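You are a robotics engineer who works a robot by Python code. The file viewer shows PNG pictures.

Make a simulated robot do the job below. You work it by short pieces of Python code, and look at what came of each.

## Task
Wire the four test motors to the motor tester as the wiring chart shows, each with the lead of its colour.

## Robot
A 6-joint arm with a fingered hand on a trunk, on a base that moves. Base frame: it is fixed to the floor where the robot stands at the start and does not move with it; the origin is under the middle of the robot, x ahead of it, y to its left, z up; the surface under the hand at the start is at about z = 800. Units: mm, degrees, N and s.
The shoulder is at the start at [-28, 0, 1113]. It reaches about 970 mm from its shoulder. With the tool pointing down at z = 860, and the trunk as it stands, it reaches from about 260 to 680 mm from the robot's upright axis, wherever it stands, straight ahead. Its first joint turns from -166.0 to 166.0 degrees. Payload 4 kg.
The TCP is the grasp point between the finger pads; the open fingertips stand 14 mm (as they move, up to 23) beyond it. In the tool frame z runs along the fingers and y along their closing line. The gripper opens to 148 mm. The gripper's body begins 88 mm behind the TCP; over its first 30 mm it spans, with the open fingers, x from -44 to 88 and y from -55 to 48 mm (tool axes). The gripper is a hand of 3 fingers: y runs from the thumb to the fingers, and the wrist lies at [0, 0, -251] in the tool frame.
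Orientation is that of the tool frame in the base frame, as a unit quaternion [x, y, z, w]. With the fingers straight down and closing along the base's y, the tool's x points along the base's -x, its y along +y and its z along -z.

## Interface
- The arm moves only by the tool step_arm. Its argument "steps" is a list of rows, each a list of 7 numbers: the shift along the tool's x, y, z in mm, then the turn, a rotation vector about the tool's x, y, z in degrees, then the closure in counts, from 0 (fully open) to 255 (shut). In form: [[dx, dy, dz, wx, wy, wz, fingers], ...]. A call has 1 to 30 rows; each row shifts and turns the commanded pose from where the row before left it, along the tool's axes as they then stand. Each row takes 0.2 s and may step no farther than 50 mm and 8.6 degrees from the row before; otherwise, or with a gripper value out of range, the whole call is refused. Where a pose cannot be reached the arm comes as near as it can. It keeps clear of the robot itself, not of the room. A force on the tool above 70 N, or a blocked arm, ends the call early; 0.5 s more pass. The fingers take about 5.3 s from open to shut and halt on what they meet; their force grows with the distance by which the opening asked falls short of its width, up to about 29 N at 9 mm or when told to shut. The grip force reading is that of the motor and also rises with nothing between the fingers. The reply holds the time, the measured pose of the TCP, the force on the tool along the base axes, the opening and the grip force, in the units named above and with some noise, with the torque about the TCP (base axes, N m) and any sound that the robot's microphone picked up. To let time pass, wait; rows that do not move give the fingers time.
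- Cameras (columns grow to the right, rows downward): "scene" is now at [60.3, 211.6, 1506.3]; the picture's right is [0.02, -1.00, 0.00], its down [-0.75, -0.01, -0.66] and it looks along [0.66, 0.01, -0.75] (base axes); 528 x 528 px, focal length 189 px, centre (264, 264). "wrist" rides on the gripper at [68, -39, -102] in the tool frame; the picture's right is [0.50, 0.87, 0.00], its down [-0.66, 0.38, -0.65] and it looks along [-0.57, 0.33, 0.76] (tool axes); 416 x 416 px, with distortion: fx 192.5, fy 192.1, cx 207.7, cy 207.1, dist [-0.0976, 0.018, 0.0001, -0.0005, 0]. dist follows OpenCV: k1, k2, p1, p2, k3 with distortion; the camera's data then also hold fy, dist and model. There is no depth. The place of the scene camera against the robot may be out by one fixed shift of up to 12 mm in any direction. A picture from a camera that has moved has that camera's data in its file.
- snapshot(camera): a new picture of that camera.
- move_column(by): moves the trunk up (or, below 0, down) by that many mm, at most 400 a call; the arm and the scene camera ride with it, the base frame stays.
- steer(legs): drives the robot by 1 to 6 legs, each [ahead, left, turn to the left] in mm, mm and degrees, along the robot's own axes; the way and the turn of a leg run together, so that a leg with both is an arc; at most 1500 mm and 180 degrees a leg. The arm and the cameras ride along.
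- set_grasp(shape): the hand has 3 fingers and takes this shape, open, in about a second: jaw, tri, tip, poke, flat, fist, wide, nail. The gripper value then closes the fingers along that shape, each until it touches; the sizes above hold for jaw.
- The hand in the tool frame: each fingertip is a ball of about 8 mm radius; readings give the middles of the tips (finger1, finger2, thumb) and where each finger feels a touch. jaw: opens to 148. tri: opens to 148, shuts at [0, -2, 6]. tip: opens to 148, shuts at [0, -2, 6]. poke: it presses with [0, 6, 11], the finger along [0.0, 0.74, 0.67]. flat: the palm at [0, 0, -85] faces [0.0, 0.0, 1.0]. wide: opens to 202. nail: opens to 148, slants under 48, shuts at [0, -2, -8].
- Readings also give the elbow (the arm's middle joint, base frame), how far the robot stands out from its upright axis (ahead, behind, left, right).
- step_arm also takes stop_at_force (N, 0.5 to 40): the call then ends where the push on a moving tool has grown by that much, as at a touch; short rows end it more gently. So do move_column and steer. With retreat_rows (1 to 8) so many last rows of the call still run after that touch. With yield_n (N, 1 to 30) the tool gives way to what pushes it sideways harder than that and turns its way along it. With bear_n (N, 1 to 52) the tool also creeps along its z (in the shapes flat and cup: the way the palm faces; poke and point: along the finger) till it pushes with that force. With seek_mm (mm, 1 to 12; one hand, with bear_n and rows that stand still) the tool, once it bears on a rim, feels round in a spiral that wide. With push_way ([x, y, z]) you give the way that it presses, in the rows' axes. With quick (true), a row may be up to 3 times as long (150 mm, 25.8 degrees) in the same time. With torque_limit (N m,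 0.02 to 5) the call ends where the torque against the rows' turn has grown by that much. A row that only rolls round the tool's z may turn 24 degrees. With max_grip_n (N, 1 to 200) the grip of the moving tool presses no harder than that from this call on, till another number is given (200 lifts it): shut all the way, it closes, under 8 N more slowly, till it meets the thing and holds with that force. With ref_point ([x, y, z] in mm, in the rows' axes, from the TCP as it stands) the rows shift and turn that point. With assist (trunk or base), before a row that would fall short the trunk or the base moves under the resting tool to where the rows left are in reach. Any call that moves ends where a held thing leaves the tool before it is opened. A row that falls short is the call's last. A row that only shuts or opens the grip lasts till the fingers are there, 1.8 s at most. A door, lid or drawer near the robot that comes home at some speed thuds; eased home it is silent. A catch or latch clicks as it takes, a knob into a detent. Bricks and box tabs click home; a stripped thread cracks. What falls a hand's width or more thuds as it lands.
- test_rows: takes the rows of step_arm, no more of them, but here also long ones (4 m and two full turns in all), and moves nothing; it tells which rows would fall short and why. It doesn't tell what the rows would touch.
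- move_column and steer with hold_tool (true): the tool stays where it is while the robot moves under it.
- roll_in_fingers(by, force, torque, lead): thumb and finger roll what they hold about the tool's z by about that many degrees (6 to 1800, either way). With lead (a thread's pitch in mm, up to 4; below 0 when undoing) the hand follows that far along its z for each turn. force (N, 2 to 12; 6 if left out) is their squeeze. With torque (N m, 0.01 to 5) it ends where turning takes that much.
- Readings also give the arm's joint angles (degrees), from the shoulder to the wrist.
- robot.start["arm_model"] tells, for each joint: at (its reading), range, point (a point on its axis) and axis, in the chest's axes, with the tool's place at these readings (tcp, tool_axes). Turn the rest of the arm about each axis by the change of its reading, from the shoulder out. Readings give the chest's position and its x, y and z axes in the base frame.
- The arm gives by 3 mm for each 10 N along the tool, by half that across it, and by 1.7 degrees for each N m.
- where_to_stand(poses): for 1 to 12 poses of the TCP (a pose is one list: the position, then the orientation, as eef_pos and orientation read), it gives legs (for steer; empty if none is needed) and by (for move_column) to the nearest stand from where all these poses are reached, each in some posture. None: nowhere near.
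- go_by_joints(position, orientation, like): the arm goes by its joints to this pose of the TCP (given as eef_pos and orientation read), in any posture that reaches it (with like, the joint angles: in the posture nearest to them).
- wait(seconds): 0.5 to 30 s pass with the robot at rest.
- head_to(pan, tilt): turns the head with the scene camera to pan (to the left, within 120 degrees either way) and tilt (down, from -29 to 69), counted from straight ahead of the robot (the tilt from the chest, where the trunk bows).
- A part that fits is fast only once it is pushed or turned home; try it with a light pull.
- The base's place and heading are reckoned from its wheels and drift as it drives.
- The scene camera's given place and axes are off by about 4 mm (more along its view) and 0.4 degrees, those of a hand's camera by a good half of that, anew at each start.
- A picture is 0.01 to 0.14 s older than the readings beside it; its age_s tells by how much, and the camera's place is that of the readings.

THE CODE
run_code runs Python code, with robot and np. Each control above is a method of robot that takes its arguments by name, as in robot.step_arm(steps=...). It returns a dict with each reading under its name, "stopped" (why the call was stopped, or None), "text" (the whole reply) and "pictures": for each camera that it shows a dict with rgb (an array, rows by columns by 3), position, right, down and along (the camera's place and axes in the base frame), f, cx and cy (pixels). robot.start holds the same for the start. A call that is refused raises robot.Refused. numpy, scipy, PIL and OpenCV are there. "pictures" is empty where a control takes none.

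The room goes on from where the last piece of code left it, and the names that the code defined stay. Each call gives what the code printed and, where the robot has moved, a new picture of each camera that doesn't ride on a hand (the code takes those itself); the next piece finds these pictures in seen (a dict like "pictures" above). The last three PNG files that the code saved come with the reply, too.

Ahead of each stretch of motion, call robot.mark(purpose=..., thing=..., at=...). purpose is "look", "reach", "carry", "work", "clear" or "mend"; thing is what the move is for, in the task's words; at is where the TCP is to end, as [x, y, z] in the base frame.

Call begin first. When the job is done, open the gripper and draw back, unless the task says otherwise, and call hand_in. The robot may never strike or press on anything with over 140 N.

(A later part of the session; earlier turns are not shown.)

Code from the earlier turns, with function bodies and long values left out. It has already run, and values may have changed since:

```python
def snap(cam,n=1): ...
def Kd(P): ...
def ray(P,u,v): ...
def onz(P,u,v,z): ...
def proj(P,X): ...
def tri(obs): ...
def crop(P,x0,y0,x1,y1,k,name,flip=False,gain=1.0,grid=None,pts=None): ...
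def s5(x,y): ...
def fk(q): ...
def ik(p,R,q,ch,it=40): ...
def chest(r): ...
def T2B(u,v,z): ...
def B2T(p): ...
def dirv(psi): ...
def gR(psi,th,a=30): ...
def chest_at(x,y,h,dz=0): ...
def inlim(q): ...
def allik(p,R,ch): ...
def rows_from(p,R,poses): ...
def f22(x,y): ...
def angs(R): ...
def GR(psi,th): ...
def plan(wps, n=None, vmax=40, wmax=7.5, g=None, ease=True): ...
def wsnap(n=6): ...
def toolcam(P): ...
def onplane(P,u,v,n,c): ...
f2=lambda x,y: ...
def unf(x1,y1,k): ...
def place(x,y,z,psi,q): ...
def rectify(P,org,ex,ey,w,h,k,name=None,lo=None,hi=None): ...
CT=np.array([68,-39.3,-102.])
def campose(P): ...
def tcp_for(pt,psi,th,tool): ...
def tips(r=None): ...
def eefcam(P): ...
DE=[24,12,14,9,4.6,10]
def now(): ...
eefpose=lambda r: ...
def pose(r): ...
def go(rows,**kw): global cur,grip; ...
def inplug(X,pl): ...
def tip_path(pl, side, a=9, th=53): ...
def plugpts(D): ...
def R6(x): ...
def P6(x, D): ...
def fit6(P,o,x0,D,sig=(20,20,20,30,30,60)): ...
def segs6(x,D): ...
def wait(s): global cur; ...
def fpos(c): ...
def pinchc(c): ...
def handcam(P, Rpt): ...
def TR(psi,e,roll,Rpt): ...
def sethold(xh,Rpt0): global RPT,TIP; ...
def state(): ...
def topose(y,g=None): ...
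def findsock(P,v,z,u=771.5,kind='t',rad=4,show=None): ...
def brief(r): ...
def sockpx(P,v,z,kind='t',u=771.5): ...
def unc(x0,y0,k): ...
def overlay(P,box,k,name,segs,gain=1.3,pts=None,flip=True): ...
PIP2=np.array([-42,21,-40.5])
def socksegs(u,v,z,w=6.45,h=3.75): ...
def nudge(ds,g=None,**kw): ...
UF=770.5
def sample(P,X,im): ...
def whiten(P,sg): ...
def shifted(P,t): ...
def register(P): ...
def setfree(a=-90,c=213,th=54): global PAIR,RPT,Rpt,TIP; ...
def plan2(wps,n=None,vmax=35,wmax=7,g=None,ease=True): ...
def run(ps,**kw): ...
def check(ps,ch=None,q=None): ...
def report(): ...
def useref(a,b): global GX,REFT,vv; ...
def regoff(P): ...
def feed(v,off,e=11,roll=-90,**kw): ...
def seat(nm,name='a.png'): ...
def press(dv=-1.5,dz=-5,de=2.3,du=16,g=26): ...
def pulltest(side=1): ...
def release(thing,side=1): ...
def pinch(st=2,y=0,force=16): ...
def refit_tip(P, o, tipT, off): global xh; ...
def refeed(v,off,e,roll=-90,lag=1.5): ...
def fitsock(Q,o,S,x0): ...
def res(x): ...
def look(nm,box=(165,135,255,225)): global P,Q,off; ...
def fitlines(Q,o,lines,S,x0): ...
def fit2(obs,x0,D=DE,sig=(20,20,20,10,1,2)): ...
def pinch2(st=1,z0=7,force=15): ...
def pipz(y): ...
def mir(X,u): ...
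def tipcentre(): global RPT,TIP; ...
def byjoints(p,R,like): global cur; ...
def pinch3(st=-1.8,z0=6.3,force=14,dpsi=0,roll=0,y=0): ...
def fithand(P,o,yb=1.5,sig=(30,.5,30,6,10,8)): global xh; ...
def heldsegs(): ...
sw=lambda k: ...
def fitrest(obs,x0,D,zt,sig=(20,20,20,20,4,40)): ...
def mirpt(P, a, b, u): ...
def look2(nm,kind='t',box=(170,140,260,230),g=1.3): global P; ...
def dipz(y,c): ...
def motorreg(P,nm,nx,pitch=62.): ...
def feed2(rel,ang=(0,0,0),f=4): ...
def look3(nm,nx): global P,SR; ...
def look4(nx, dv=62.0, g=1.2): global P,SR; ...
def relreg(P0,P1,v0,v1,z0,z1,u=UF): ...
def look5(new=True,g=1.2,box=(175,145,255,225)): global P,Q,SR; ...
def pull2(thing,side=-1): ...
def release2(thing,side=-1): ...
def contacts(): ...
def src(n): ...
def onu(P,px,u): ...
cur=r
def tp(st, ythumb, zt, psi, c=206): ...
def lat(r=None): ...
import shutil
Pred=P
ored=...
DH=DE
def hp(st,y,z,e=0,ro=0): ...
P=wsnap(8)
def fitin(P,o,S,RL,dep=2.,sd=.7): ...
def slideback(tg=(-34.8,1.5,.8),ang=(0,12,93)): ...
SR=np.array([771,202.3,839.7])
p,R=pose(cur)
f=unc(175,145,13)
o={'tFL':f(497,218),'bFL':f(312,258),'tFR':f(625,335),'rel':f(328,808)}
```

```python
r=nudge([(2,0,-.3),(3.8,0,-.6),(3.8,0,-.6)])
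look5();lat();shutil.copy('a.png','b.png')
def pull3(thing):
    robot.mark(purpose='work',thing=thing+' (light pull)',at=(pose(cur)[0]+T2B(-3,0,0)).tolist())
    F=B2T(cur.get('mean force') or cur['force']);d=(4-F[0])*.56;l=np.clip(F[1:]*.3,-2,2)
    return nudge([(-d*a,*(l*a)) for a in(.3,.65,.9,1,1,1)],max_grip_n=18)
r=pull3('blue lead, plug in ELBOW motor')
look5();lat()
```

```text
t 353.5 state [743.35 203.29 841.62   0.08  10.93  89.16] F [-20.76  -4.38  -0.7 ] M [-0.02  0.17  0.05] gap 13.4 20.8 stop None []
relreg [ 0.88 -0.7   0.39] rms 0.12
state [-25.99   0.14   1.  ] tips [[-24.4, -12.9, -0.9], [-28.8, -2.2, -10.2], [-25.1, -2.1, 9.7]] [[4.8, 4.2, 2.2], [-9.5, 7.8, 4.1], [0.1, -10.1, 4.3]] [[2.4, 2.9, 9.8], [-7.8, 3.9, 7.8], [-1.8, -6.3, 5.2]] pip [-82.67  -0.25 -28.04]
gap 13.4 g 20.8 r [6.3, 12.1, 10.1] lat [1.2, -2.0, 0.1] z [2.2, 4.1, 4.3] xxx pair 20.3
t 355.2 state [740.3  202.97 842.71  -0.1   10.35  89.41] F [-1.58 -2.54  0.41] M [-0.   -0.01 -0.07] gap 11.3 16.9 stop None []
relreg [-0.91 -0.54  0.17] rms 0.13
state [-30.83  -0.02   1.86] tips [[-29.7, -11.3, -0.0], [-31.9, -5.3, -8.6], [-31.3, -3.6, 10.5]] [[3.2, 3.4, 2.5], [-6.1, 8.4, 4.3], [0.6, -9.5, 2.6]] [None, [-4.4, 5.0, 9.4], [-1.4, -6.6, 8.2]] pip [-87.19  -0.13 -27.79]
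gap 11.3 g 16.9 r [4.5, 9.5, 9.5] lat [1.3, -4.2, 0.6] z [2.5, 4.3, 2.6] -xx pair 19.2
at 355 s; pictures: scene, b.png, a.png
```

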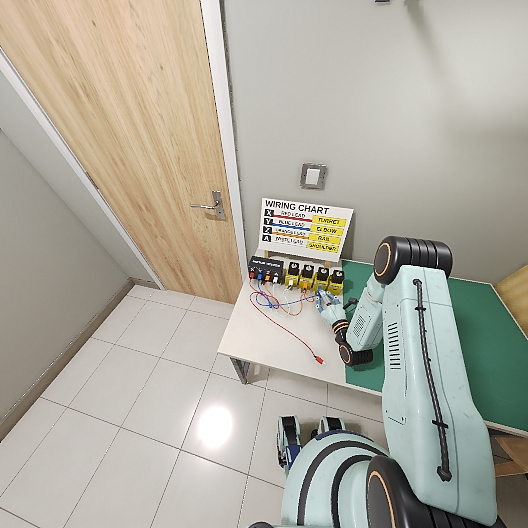

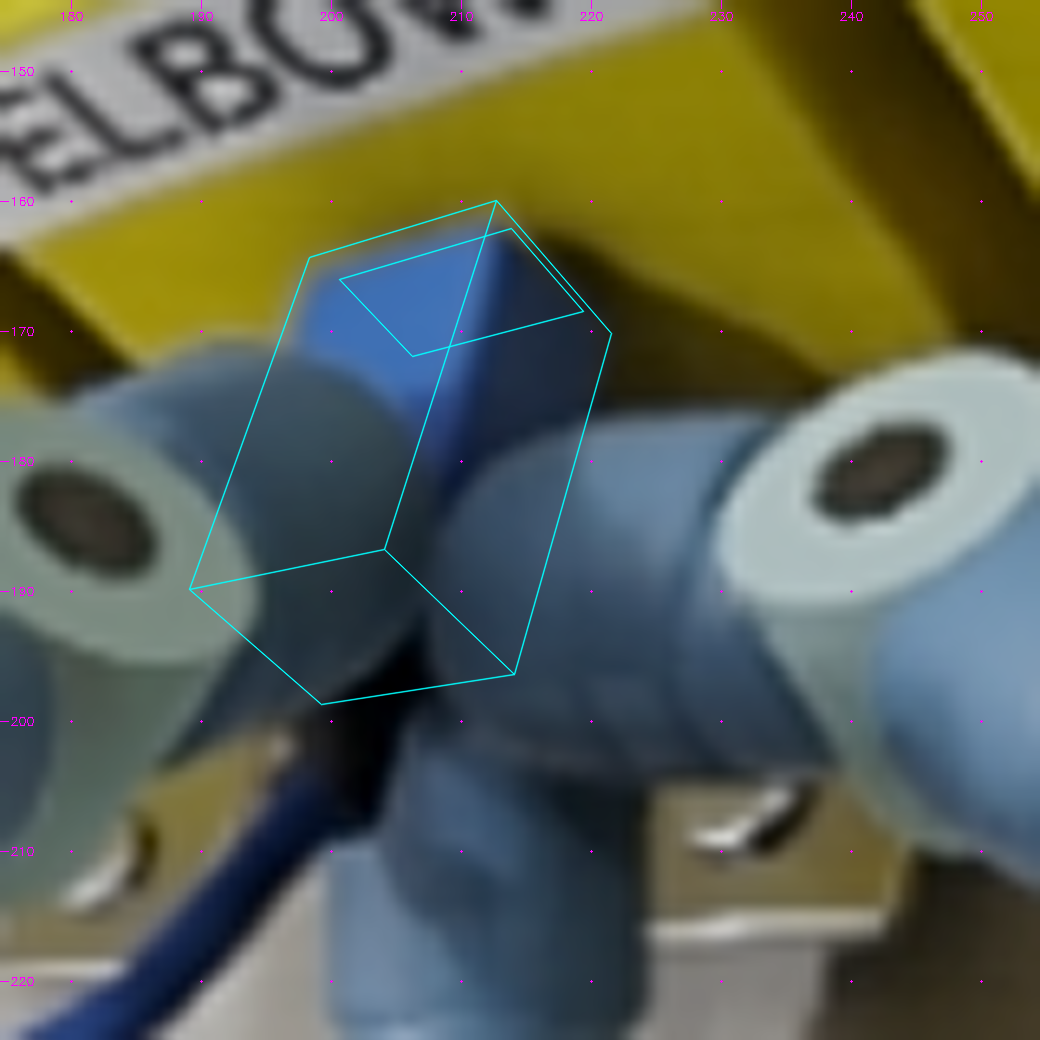

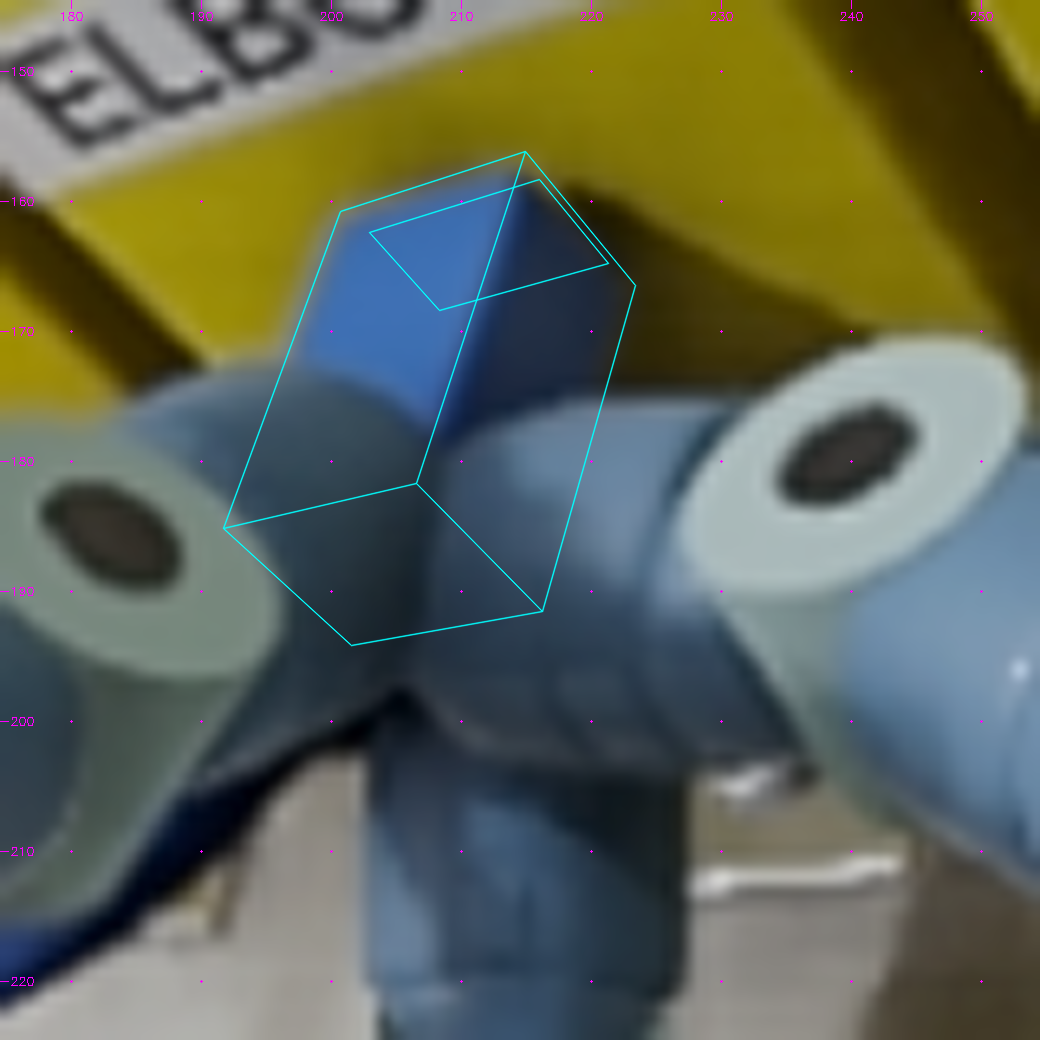

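```python
def bodypull(thing):
    s=state();d=np.r_[SR+[-21.5,1,.8]-s[:3],0,12.2-s[4],0];F=B2T(cur.get('mean force') or cur['force']);d[:3]+=F*.25
    robot.mark(purpose='work',thing=thing+' (light pull)',at=topose(s+d)[0].tolist())
    ps=[topose(s+d*a,g) for a,g in ((0,220),(.4,220),(1,220),(1,255),(1,255))]
    r=run(ps,max_grip_n=13);lat()
    F=B2T(cur.get('mean force') or cur['force']);dd=(4-F[0])*.55;l=np.clip(F[1:]*.3,-2,2)
    return nudge([(-dd*a,*(l*a)) for a in(.5,1,1,1,1)])
r=bodypull('blue lead, plug in ELBOW motor');look5();lat()
```

```text
t 358.5 state [750.6  203.19 842.11  -0.11  12.06  89.62] F [ 2.18 -1.26  0.45] M [ 0.   -0.03 -0.05] gap 10.5 12.9 stop None []
gap 10.5 g 12.9 r [7.4, 13.9, 12.3] lat [-0.1, -1.1, 0.0] z [5.1, 4.4, 5.0] xxx pair 23.3
t 359.6 state [750.4  203.27 842.19  -0.16  12.06  89.61] F [ 3.24 -2.04  0.43] M [-0.02 -0.05 -0.06] gap 10.5 12.8 stop None []
relreg [-0.7  -0.36  0.89] rms 0.14
state [-20.51   0.47   2.06] tips [[-16.2, -12.0, 0.9], [-24.2, -0.0, -10.1], [-18.9, -0.5, 12.6]] [[6.0, 3.2, 4.8], [-11.5, 7.9, 4.4], [0.0, -12.3, 5.0]] [[1.6, 1.6, 8.6], [-9.4, 2.5, 3.7], [-2.1, -7.7, 5.3]] pip [-77.7    0.74 -25.98]
gap 10.5 g 12.8 r [6.8, 13.9, 12.3] lat [-0.2, -1.1, 0.0] z [4.8, 4.4, 5.0] xxx pair 23.3
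at 360 s; pictures: scene, a.png
```

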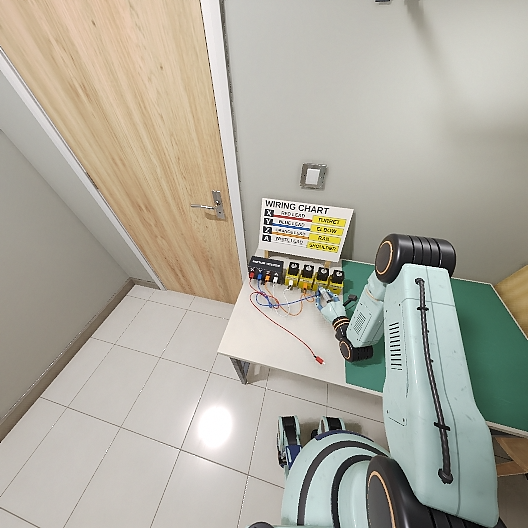

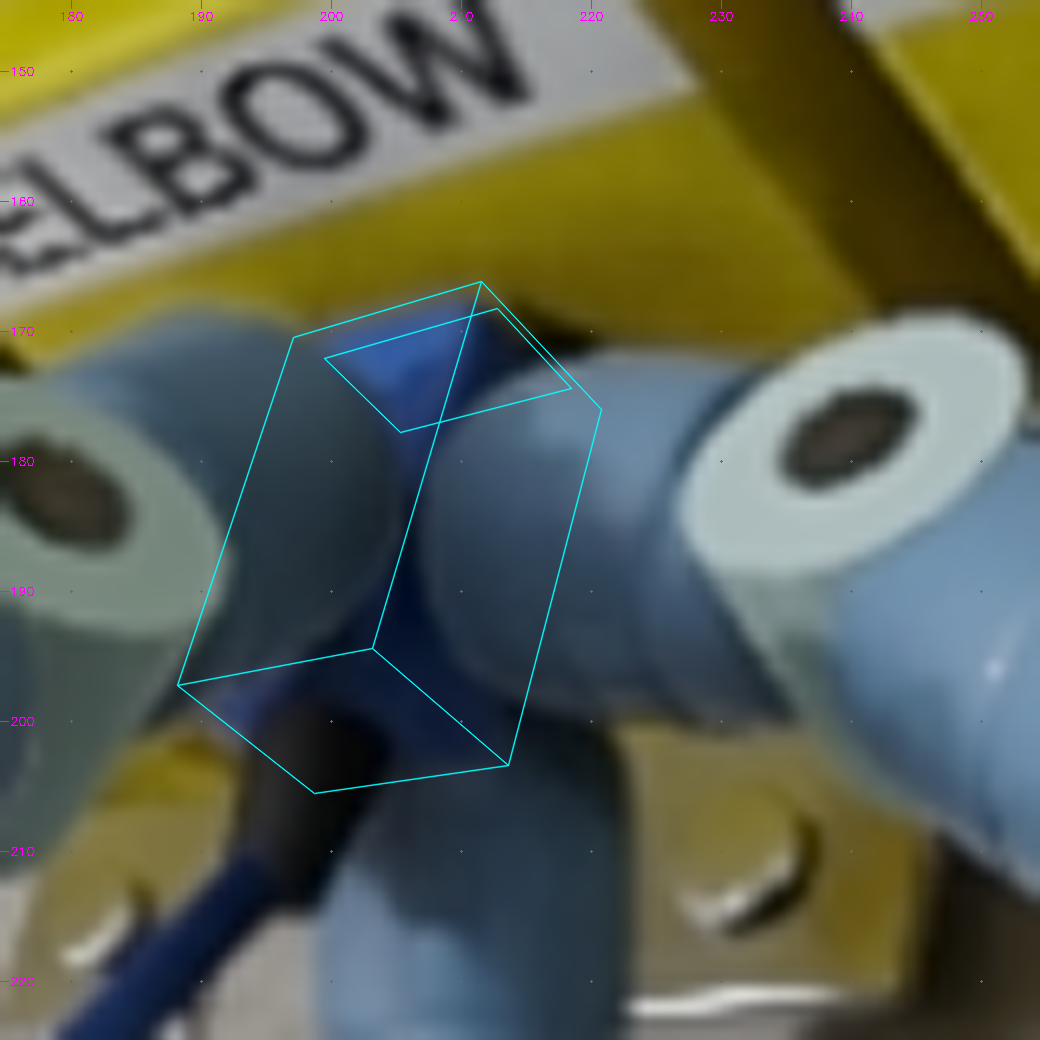

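```python
r=release2('blue lead, plug in ELBOW motor');lat()
P=wsnap(6);crop(P,0,0,416,416,2,'a.png',gain=1.2)
S=snap('scene',8);crop(S,235,250,355,370,8,'c.png',gain=1.2)
setfree(30,210);print(state())
wps=[[724,162,892,-10,16,78],[708,150,908,-33,13,50],[655,150,910,-65,10,22],[570,170,885,-97,4,5],[505,194,845,-112,0,0],[491.5,195,826,-113.5,0,0]]
ps=plan2(wps,g=204,vmax=30,wmax=7);check(ps)
for p,R,g_ in ps[::3]: print(B2T(p).round(),'wrist',B2T(p-251*R[:,2]).round(),'pip',B2T(p+R@PIP2).round(),'cam',B2T(p+R@CT).round())
```

```text
t 361.9 state [723.64 169.67 865.19  -0.2   18.21  89.5 ] F [ 0.95 -0.82  0.  ] M [ 0.01 -0.    0.01] gap 24.3 0.1 stop None []
gap 24.3 g 0.1 r [20.0, 19.0, 21.1] lat [0.1, -0.9, 0.1] z [5.8, 6.0, 6.9] --- pair 35.3
[722.11 173.36 865.91  -0.2   18.21  89.5 ]
n 23 qmin [-20.  24. 108. -30. -88.  51.] qmax [ 19.  49. 145. 159. -48. 154.] dq 15.0 step 28.7 6.75
[721. 159. 872.] wrist [500.  62. 940.] pip [664. 168. 849.] cam [666.  81. 959.]
[720. 147. 901.] wrist [ 492.  108. 1001.] pip [663. 159. 879.] cam [ 661.  104. 1008.]
[707. 141. 914.] wrist [ 496.  172. 1047.] pip [650. 158. 896.] cam [ 661.  139. 1034.]
[686. 143. 918.] wrist [ 519.  245. 1075.] pip [631. 170. 907.] cam [ 667.  173. 1042.]
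[654. 146. 921.] wrist [ 555.  302. 1090.] pip [606. 184. 917.] cam [ 671.  190. 1040.]
[612. 154. 913.] wrist [ 595.  340. 1081.] pip [577. 205. 914.] cam [ 663.  197. 1023.]
[555. 173. 891.] wrist [ 622.  357. 1048.] pip [537. 233. 894.] cam [633. 199. 989.]
[496. 194. 847.] wrist [612. 360. 994.] pip [491. 255. 849.] cam [586. 203. 938.]
at 362 s; pictures: scene, a.png, c.png
```

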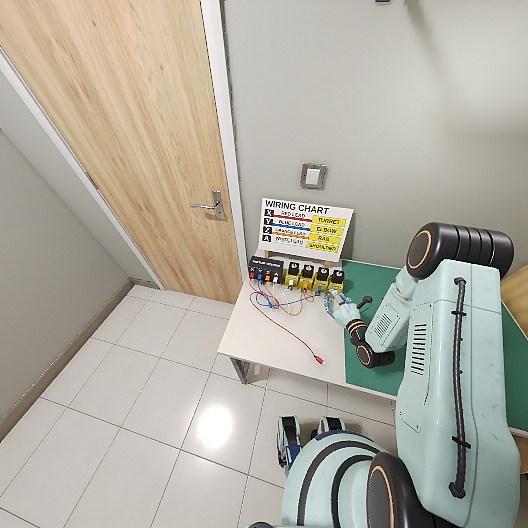

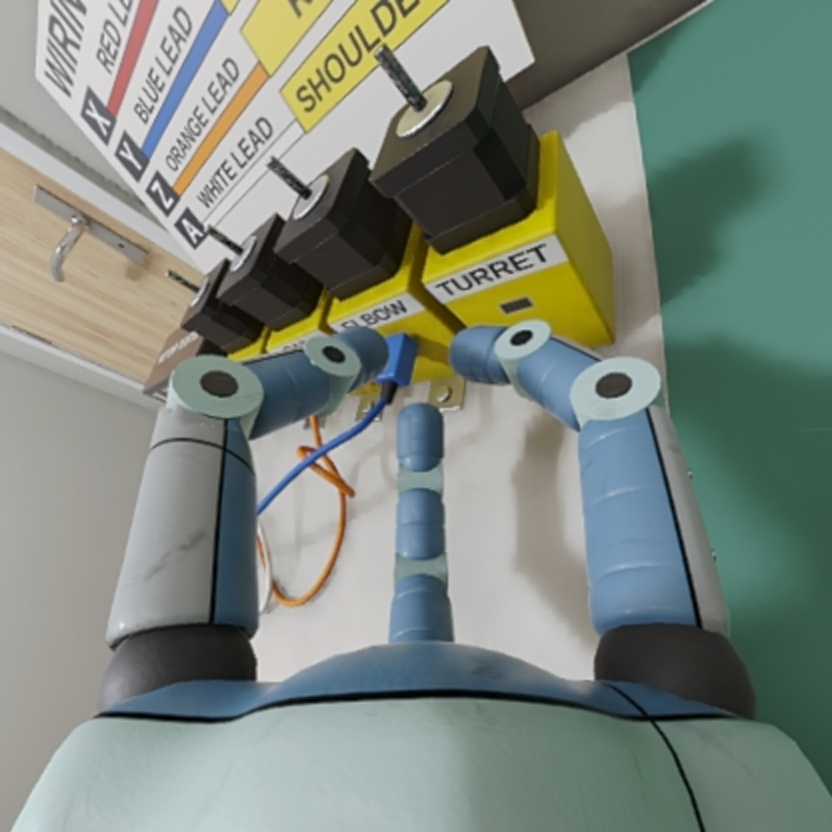

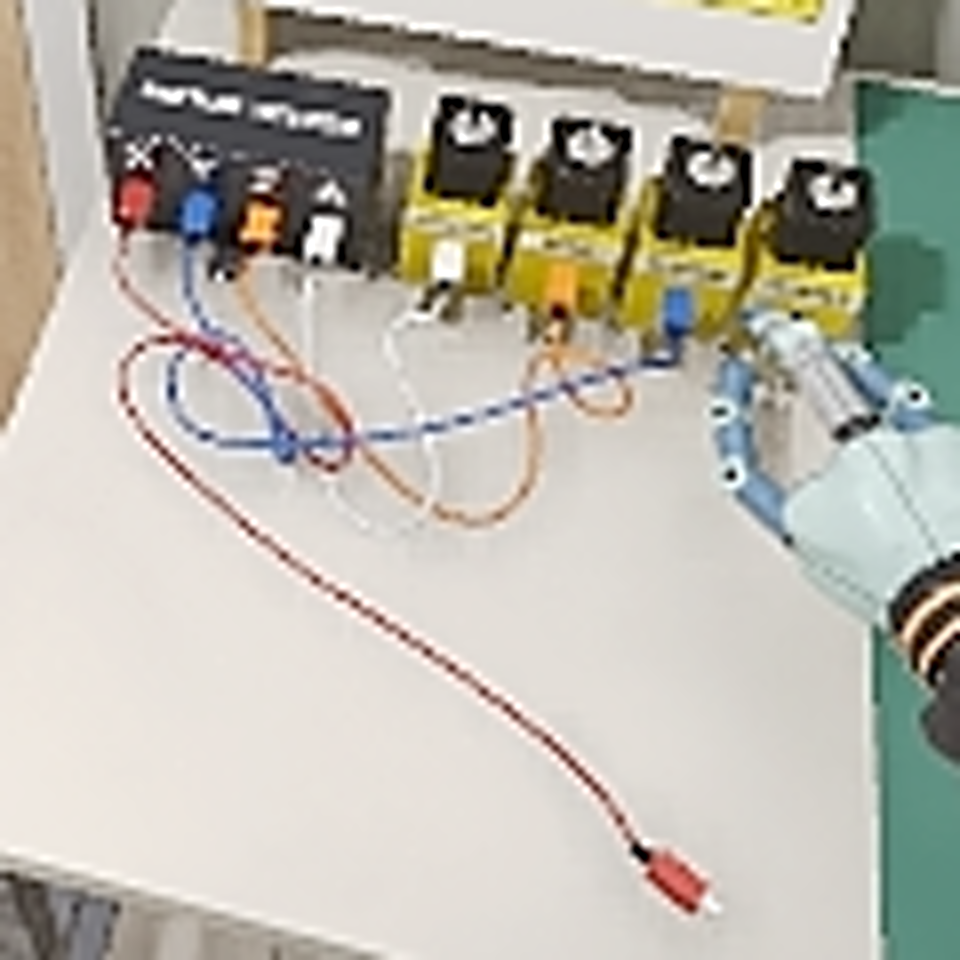

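```python
wps=[[724,162,890,-10,16,78],[712,148,904,-33,13,50],[660,148,906,-65,10,22],[572,170,883,-97,4,5],[505,194,843,-112,0,0],[491,194,821,-113.5,0,0]]
ps=plan2(wps,g=204,vmax=30,wmax=7);check(ps)
robot.mark(purpose='reach',thing='red lead, motor plug',at=ps[-1][0].tolist())
r=run(ps,max_grip_n=10);print(r['joint angles']);lat()
P=wsnap(8);crop(P,150,155,220,225,14,'a.png',gain=1.2,grid=10);crop(P,0,0,416,416,2,'b.png',gain=1.2)
```

```text
n 23 qmin [-20.  25. 107. -30. -88.  50.] qmax [ 19.  49. 145. 159. -47. 154.] dq 15.0 step 28.9 6.80
t 366.9 state [ 491.26  194.09  820.7  -113.21   -0.12    0.08] F [ 0.64 -0.34  0.4 ] M [0.   0.02 0.01] gap 28.8 0.0 stop None []
[-20.1, 46.7, 0.0, 108.5, 159.1, -71.0, 55.8]
gap 28.8 g 0.0 r [22.4, 23.3, 23.2] lat [-0.7, 1.1, 0.3] z [6.9, 6.1, 5.8] --- pair 39.9
at 367 s; pictures: scene, a.png, b.png
```

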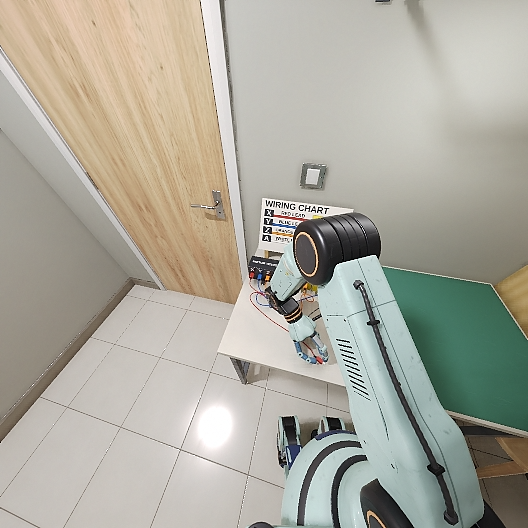

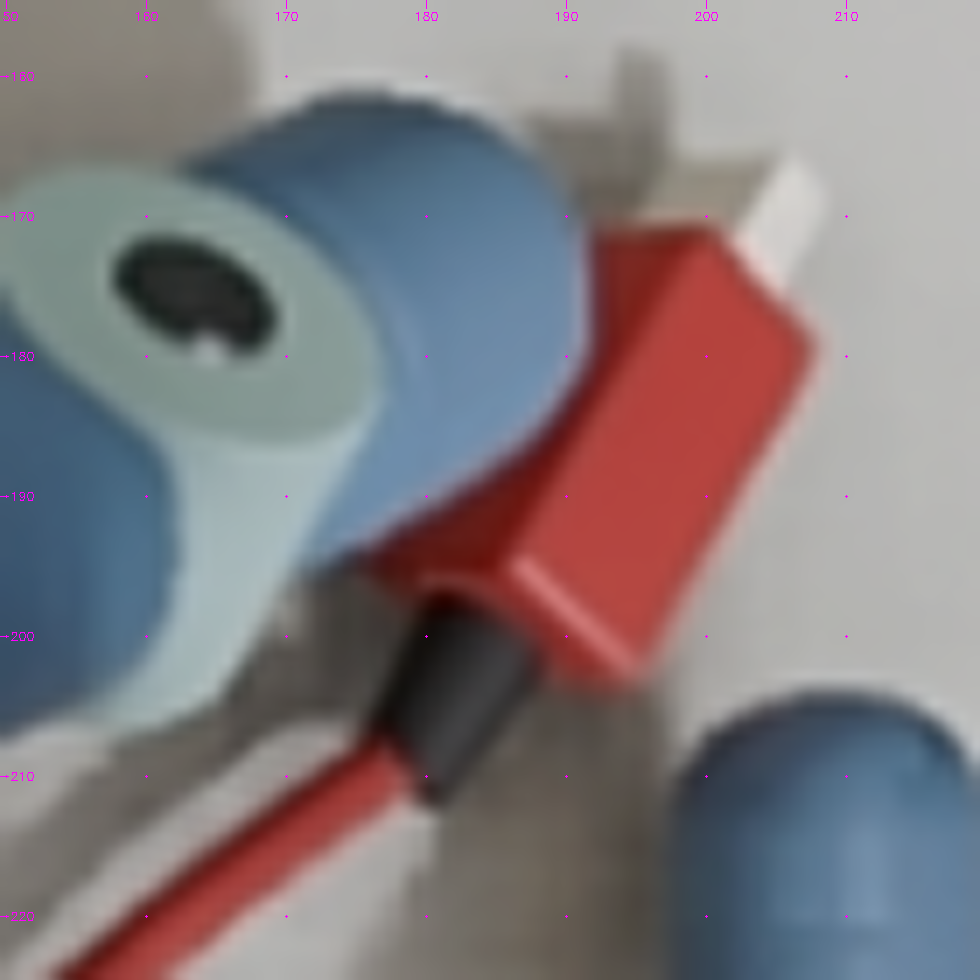

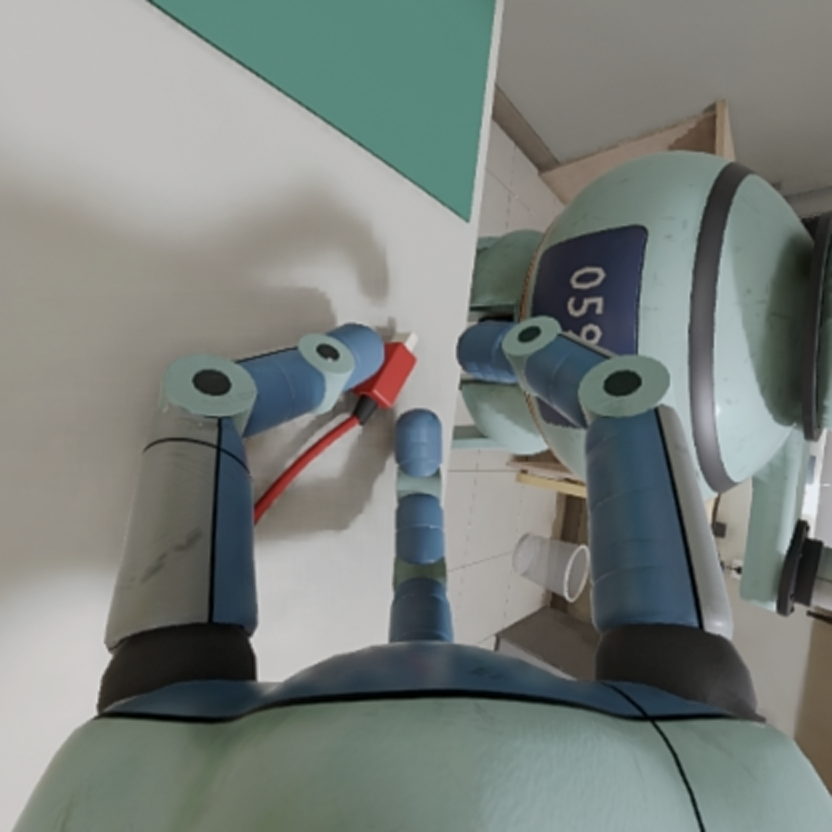

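```python
f=unc(150,155,14)
o={'tFL':f(708,220),'tFR':f(828,345),'tRL':f(510,565),'tRR':f(632,690),'bRL':f(352,572),'mL':f(793,150),'mR':f(835,198),'nL':f(680,160),'rel':f(398,772)}
x=fitrest([(P,o)],np.r_[T2B(490,193,805),-106,0,0],DE,798,sig=(20,20,20,20,4,40))
x2=fit2([(P,o),(Pred,ored)],np.r_[T2B(490,193,805),-106,0,0],DE,sig=(20,20,20,20,4,40))
overlay(P,(150,155,220,225),14,'a.png',segs6(x,DE),flip=False)
```

```text
fit [487.88 196.04 805.1 ] [-105.83    0.23   -0.55] maxres 0.8661772275151804
fit [491.22 196.48 808.28] [-106.86    0.81   -1.25] sd [0.13 0.14 0.18 0.36 0.45 0.8 ] maxres 1.6533381688807367
at 367 s; pictures: a.png
```

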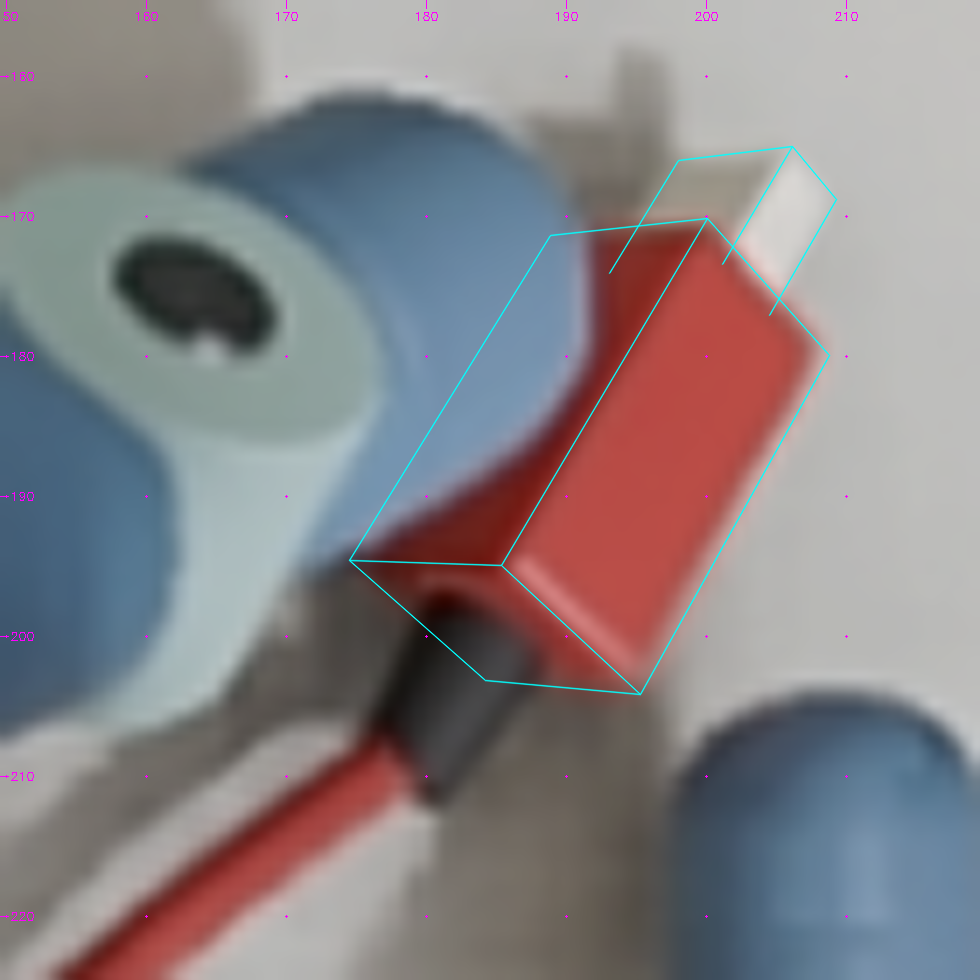

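```python
o0=dict(o);P0=P
pl=np.r_[T2B(488.6,196.1,798),-106]
ps=[topose([*B2T(place(*pl,q)),-114,0,0],204) for q in [(1,2,20),(.7,1.2,15.5),(.5,1,13)]]
check(ps);r=run(ps);report()
P=wsnap(8);crop(P,160,145,230,215,14,'a.png',gain=1.2,grid=10)
```

```text
n 3 qmin [-20.  47. 108. 160. -71.  56.] qmax [-20.  48. 108. 160. -70.  56.] dq 1.0 step 4.6 0.80
t 367.9 state [ 489.64  194.08  810.32 -114.12   -0.11   -0.03] F [-0.13  0.84 -1.2 ] M [ 0.01 -0.   -0.02] gap 28.8 0.1 stop None []
tips [[21.4, -0.3, 38.4], [-2.4, -17.4, 10.5], [3.7, 22.0, 11.7]] F [-0.7 -0.5 -1.2]
at 368 s; pictures: scene, a.png
```

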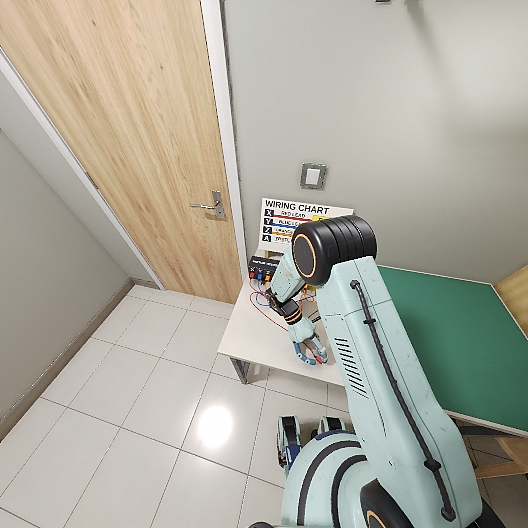

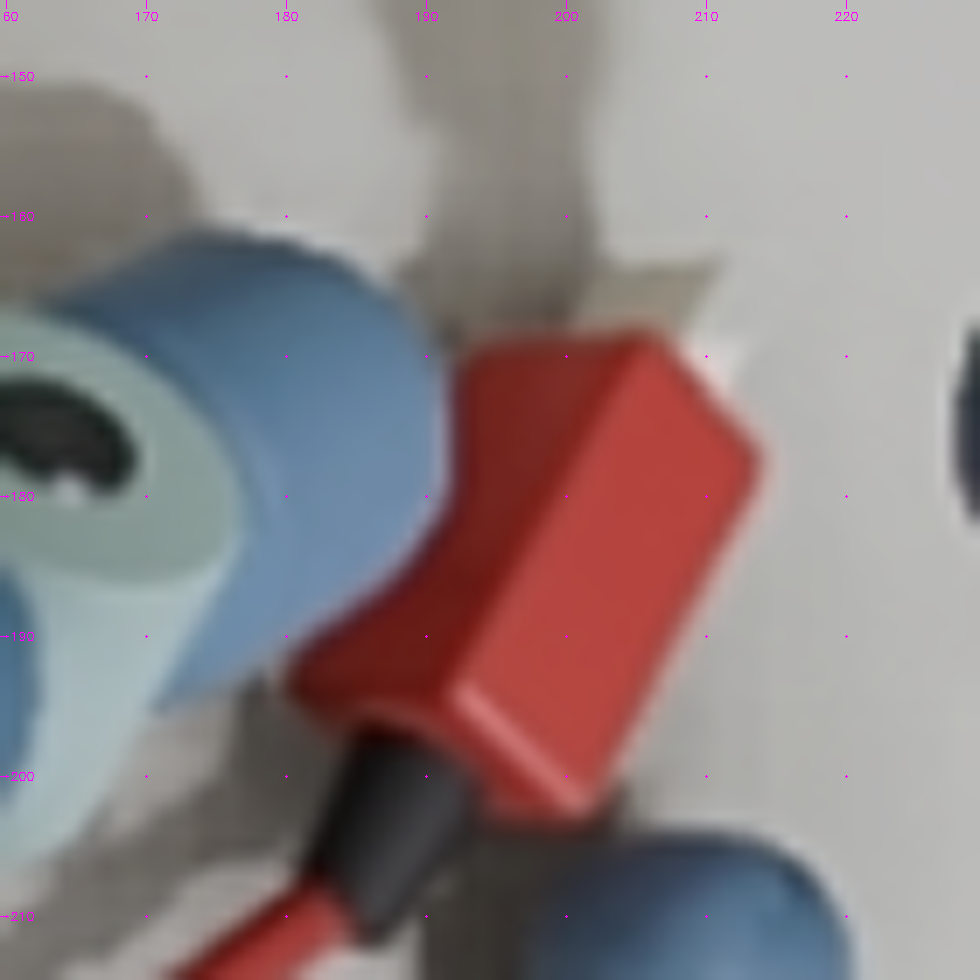

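```python
f=unc(160,145,14)
o={'tFL':f(650,318),'tFR':f(775,455),'tRL':f(450,692),'tRR':f(580,830),'bRL':f(270,692),'bFL':f(470,340),'mL':f(730,252),'nL':f(602,270),'rel':f(338,912)}
x=fitrest([(P,o)],np.r_[T2B(490,193,805),-106,0,0],DE,798,sig=(20,20,20,20,4,40))
x2=fit2([(P,o),(P0,o0)],np.r_[T2B(490,193,805),-106,0,0],DE,sig=(20,20,20,20,4,40))
pl=np.r_[x[0],x[1],798,x[3]];report()
s=state();q=inplug(T2B(*s[:3]),pl);print(q)
d=B2T(place(*pl,(.8,.8,0))-place(*pl,(q[0],q[1],0)));print(d)
assert np.linalg.norm(d)<4.5
ps=[topose(s+np.r_[d*a+[0,0,z],0,e_,ro],c) for a,z,e_,ro,c in [(.6,-1.2,-1,0,210),(1,-2.5,-2,.5,216),(1,-3.7,-2,1,222),(1,-4.7,-2,1.5,228),(1,-5.2,-2,1.5,255),(1,-5.2,-2,1.5,255)]]
check(ps);r=run(ps,max_grip_n=12);report();lat()
P=wsnap(8);crop(P,165,145,235,215,14,'a.png',gain=1.2,grid=5)
```

```text
fit [490.24 195.58 805.85] [-106.89    2.3     0.15] maxres 0.8353009536554907
fit [487.13 195.51 803.08] [-105.55    0.2     0.5 ] sd [0.64 0.24 0.81 0.49 0.63 0.85] maxres 1.5229538311515967
tips [[21.8, -1.6, 38.4], [-1.8, -19.1, 10.5], [3.7, 20.3, 11.7]] F [-0.7 -0.5 -1.2]
[ 1.6   0.2  12.32]
[0.91 0.41 0.  ]
n 6 qmin [-20.  49. 106. 159. -72.  56.] qmax [-20.  50. 107. 159. -71.  58.] dq 1.0 step 1.4 1.12
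t 369.8 state [ 489.66  194.21  806.34 -114.16   -1.96    1.52] F [-0.53 -0.09  0.3 ] M [-0.02  0.01  0.  ] gap 15.0 8.5 stop None []
tips [[6.3, -1.8, 24.4], [2.5, -11.5, 13.3], [4.4, 13.0, 12.0]] F [ 0.3 -0.4  0.3]
  touch 0 [10.7 -5.3 17.9] rel [ 4.4 -3.4 -6.5]
  touch 1 [ 1.3 -6.1 13.1] rel [-1.2  5.5 -0.2]
  touch 2 [ 4.3  6.  12.8] rel [-0.1 -7.1  0.8]
gap 15.0 g 8.5 r [5.6, 12.2, 15.0] lat [0.9, -1.5, 0.5] z [1.0, 4.9, 5.0] xxx pair 24.7
at 370 s; pictures: scene, a.png
```

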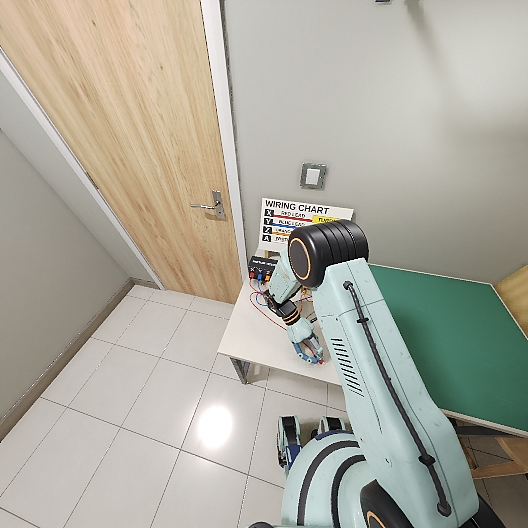

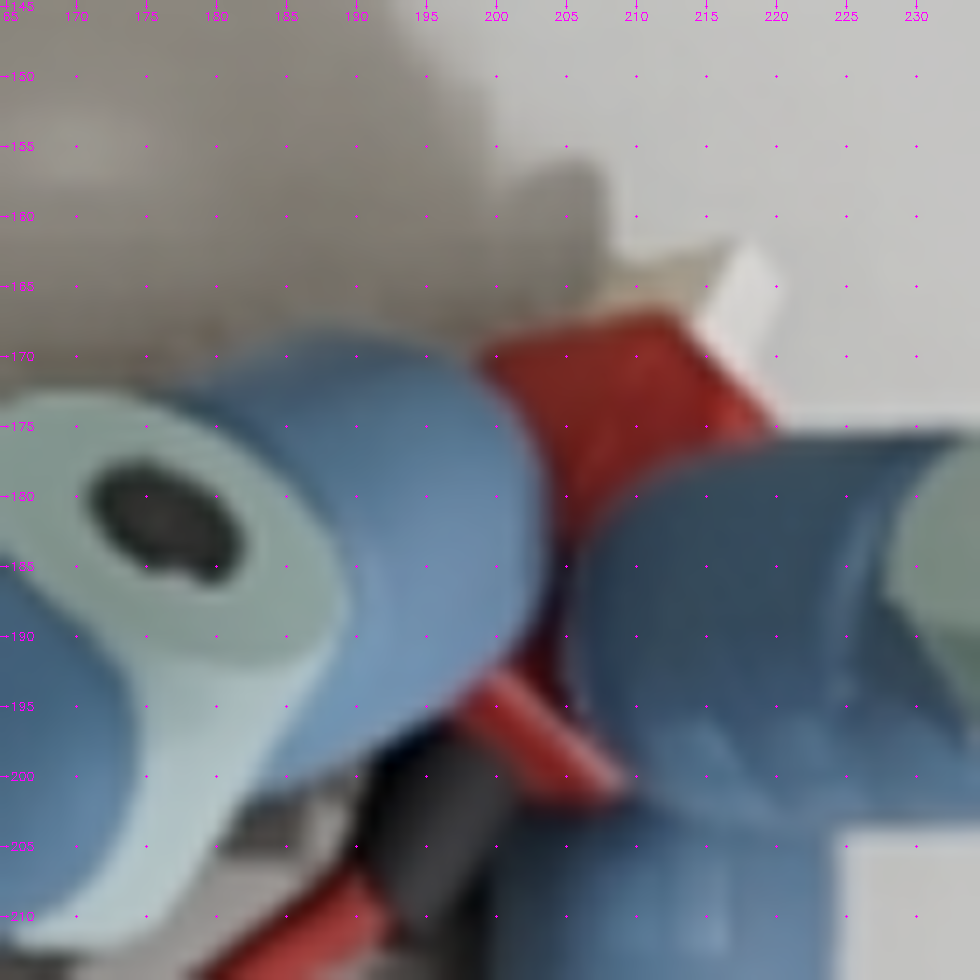

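```python
f=unc(165,145,14)
o={'tFL':f(668,298),'bFL':f(480,340),'tRL':f(497,672),'tRR':f(632,800),'mL':f(748,235),'mR':f(793,285),'nL':f(618,262),'rel':f(385,902)}
for yb in (0,1.5,.7):
    fithand(P,o,yb=yb,sig=(30,.5,30,15,10,15));contacts();print(state())
overlay(P,(165,145,235,215),14,'a.png',heldsegs(),flip=False)
for e_,ro in ((10,90),(7,90),(5,90)):
    y=[UF+2,140.5,839.5,12,e_,ro];p,R,_=topose(y);print(e_,ro,'wrist',B2T(p-251*R[:,2]),'pip',pipz(y),ik(p,R,[10,60,0,130,-30,-100,155],chest(cur))[0].round())
wps=[[487,152,833,-107,7,0],[560,115,862,-88,9,4],[652,105,876,-62,11,14],[724,115,880,-30,14,40],[745,132,870,-2,15,72],[752,139,856,10,11,86],[UF-11,140.5,845.5,12,8,90]]
ps=plan2(wps,g=255,vmax=24,wmax=6.5);check(ps)
for p,R,g_ in ps[::3]: print(B2T(p).round(),'wrist',B2T(p-251*R[:,2]).round(),'pip',B2T(p+R@PIP2).round(),'cam',B2T(p+R@CT).round())
```

```text
fit [-2.06 -0.07 -8.61  5.35  6.86 -1.48] sd [0.43 0.43 0.66 0.49 0.54 1.12] maxres 1.0246015888929492
tips [[4.1, -0.9, 4.0], [1.2, -11.3, -6.8], [-0.1, 13.2, -8.7]] touch [[8.7, -3.9, -2.7], [-0.7, -6.1, -7.0], [0.7, 6.2, -7.7]]
in plug: tips [[5.5, -2.3, 14.3], [2.9, -12.1, 2.9], [4.1, 12.5, 1.8]] touch [[10.5, -5.6, 8.1], [1.5, -6.7, 2.7], [4.2, 5.4, 2.6]]
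[ 473.16  166.56  806.9  -108.65    4.76   -0.14]
fit [-3.06  1.03 -7.06  4.62  7.6  -1.53] sd [0.43 0.43 0.66 0.48 0.53 1.1 ] maxres 1.2553519820702377
tips [[4.1, -0.9, 4.0], [1.2, -11.3, -6.8], [-0.1, 13.2, -8.7]] touch [[8.7, -3.9, -2.7], [-0.7, -6.1, -7.0], [0.7, 6.2, -7.7]]
in plug: tips [[6.4, -3.4, 12.9], [4.1, -13.2, 1.5], [5.1, 11.4, 0.4]] touch [[11.6, -6.6, 6.8], [2.7, -7.8, 1.2], [5.2, 4.3, 1.2]]
[ 474.31  167.03  808.01 -109.36    5.53   -0.17]
fit [-2.53  0.44 -7.88  5.01  7.21 -1.51] sd [0.43 0.43 0.66 0.48 0.54 1.11] maxres 1.1315861554644187
tips [[4.1, -0.9, 4.0], [1.2, -11.3, -6.8], [-0.1, 13.2, -8.7]] touch [[8.7, -3.9, -2.7], [-0.7, -6.1, -7.0], [0.7, 6.2, -7.7]]
in plug: tips [[5.9, -2.8, 13.6], [3.4, -12.6, 2.3], [4.6, 12.0, 1.1]] touch [[11.0, -6.1, 7.5], [2.0, -7.2, 2.0], [4.7, 4.9, 1.9]]
[ 473.7   166.78  807.42 -108.98    5.12   -0.15]
10 90 wrist [527.96  10.98 896.5 ] pip [684.88 136.88 818.78] [ 27.  57.   0. 127. -44. -89. 154.]
7 90 wrist [525.31  10.98 883.62] pip [686.08 136.88 814.22] [ 27.  59.   0. 126. -44. -92. 152.]
5 90 wrist [523.92  10.98 874.97] pip [687.02 136.88 811.22] [ 27.  60.   0. 125. -44. -94. 150.]
n 26 qmin [-20.  29. 107. -44. -92.  53.] qmax [ 28.  57. 145. 158. -49. 151.] dq 14.0 step 22.6 6.44
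[491. 190. 826.] wrist [609. 360. 968.] pip [487. 252. 826.] cam [580. 201. 918.]
[527. 160. 862.] wrist [ 613.  341. 1014.] pip [514. 221. 864.] cam [610. 182. 958.]
[583. 141. 880.] wrist [ 599.  337. 1036.] pip [552. 195. 880.] cam [648. 185. 982.]
[638. 133. 889.] wrist [ 576.  315. 1050.] pip [593. 175. 887.] cam [ 674.  188. 1000.]
[676. 131. 893.] wrist [ 542.  269. 1054.] pip [622. 161. 885.] cam [ 678.  178. 1012.]
[699. 130. 893.] wrist [ 513.  204. 1045.] pip [641. 150. 880.] cam [ 671.  152. 1017.]
[707. 130. 888.] wrist [ 494.  133. 1020.] pip [649. 143. 871.] cam [ 661.  116. 1007.]
[715. 132. 878.] wrist [496.  64. 981.] pip [657. 139. 858.] cam [664.  78. 984.]
[724. 132. 855.] wrist [510.  14. 909.] pip [668. 136. 829.] cam [672.  49. 938.]
at 370 s; pictures: a.png
```

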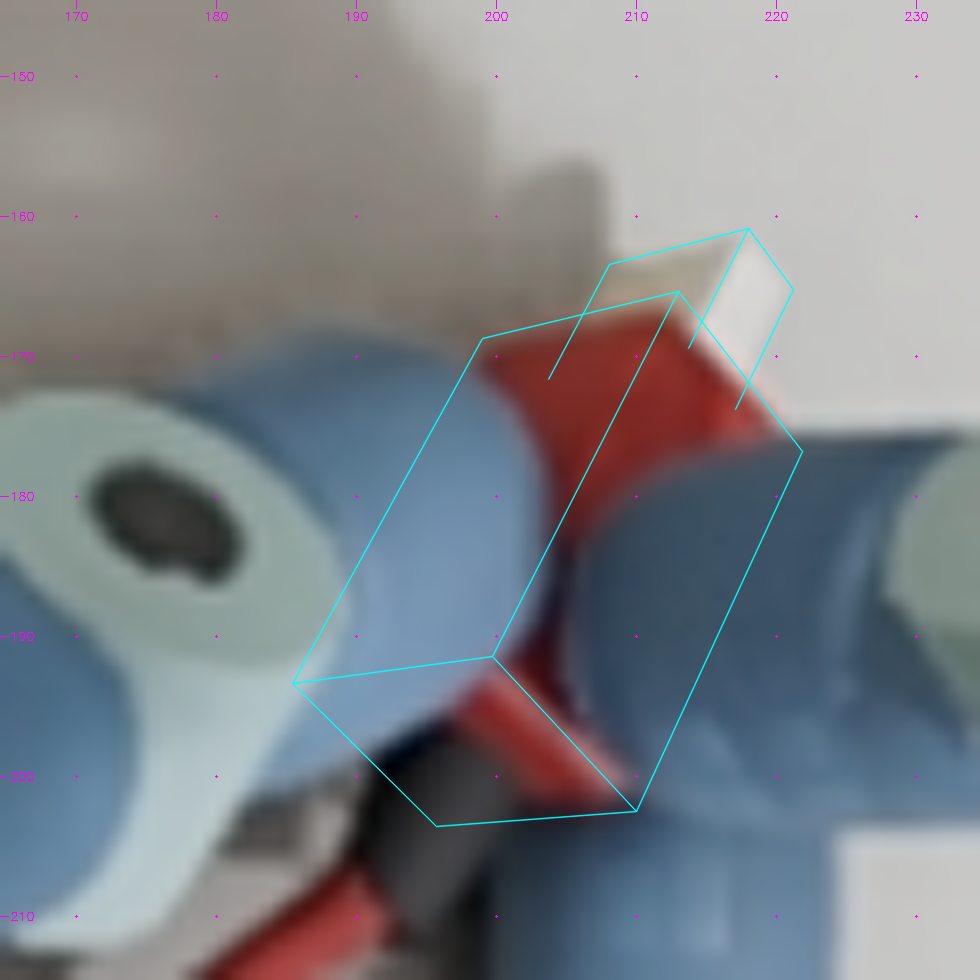

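```python
fithand(P,o,yb=0,sig=(30,.5,30,15,10,15))
wps=[[487,152,833,-107,7,0],[560,112,860,-88,9,4],[654,100,873,-62,11,14],[727,110,877,-30,14,40],[746,130,868,-2,14,72],[752,139,855,10,10,86],[UF-11,140.5,845.5,12,7,90]]
ps=plan2(wps,g=255,vmax=24,wmax=6.5);check(ps)
robot.mark(purpose='carry',thing='red lead, plug to TURRET motor',at=ps[-1][0].tolist())
r=run(ps,max_grip_n=13);lat();print(r['joint angles'])
P=wsnap(8);crop(P,170,145,240,215,14,'a.png',gain=1.3,grid=5);crop(P,0,0,416,416,2,'b.png',gain=1.2)
S=snap('scene',8);crop(S,235,250,355,370,8,'c.png',gain=1.2)
for u in (769,771,773): print(u,findsock(P,140.5,840,u,'m',rad=7))
```

```text
fit [-2.06 -0.07 -8.61  5.35  6.86 -1.48] sd [0.43 0.43 0.66 0.49 0.54 1.12] maxres 1.0246015888929492
tips [[4.1, -0.9, 4.0], [1.2, -11.3, -6.8], [-0.1, 13.2, -8.7]] touch [[8.7, -3.9, -2.7], [-0.7, -6.1, -7.0], [0.7, 6.2, -7.7]]
n 26 qmin [-20.  29. 107. -45. -93.  53.] qmax [ 28.  58. 144. 159. -48. 151.] dq 14.0 step 22.8 6.48
t 375.5 state [760.95 141.49 845.34  12.08   6.85  90.14] F [-0.25  0.77 -1.  ] M [0.   0.02 0.01] gap 15.7 12.6 stop None []
gap 15.7 g 12.6 r [3.1, 12.4, 15.0] lat [-1.0, -0.3, 0.5] z [0.6, 3.3, 5.0] xxx pair 24.3
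[27.8, 57.8, 0.0, 128.6, -45.2, -92.8, 150.9]
769 (np.float64(141.125), np.float64(841.375), np.float32(0.86382806))
771 (np.float64(143.125), np.float64(839.625), np.float32(0.8730902))
773 (np.float64(145.125), np.float64(837.75), np.float32(0.8811))
at 375 s; pictures: scene, a.png, b.png, c.png
```

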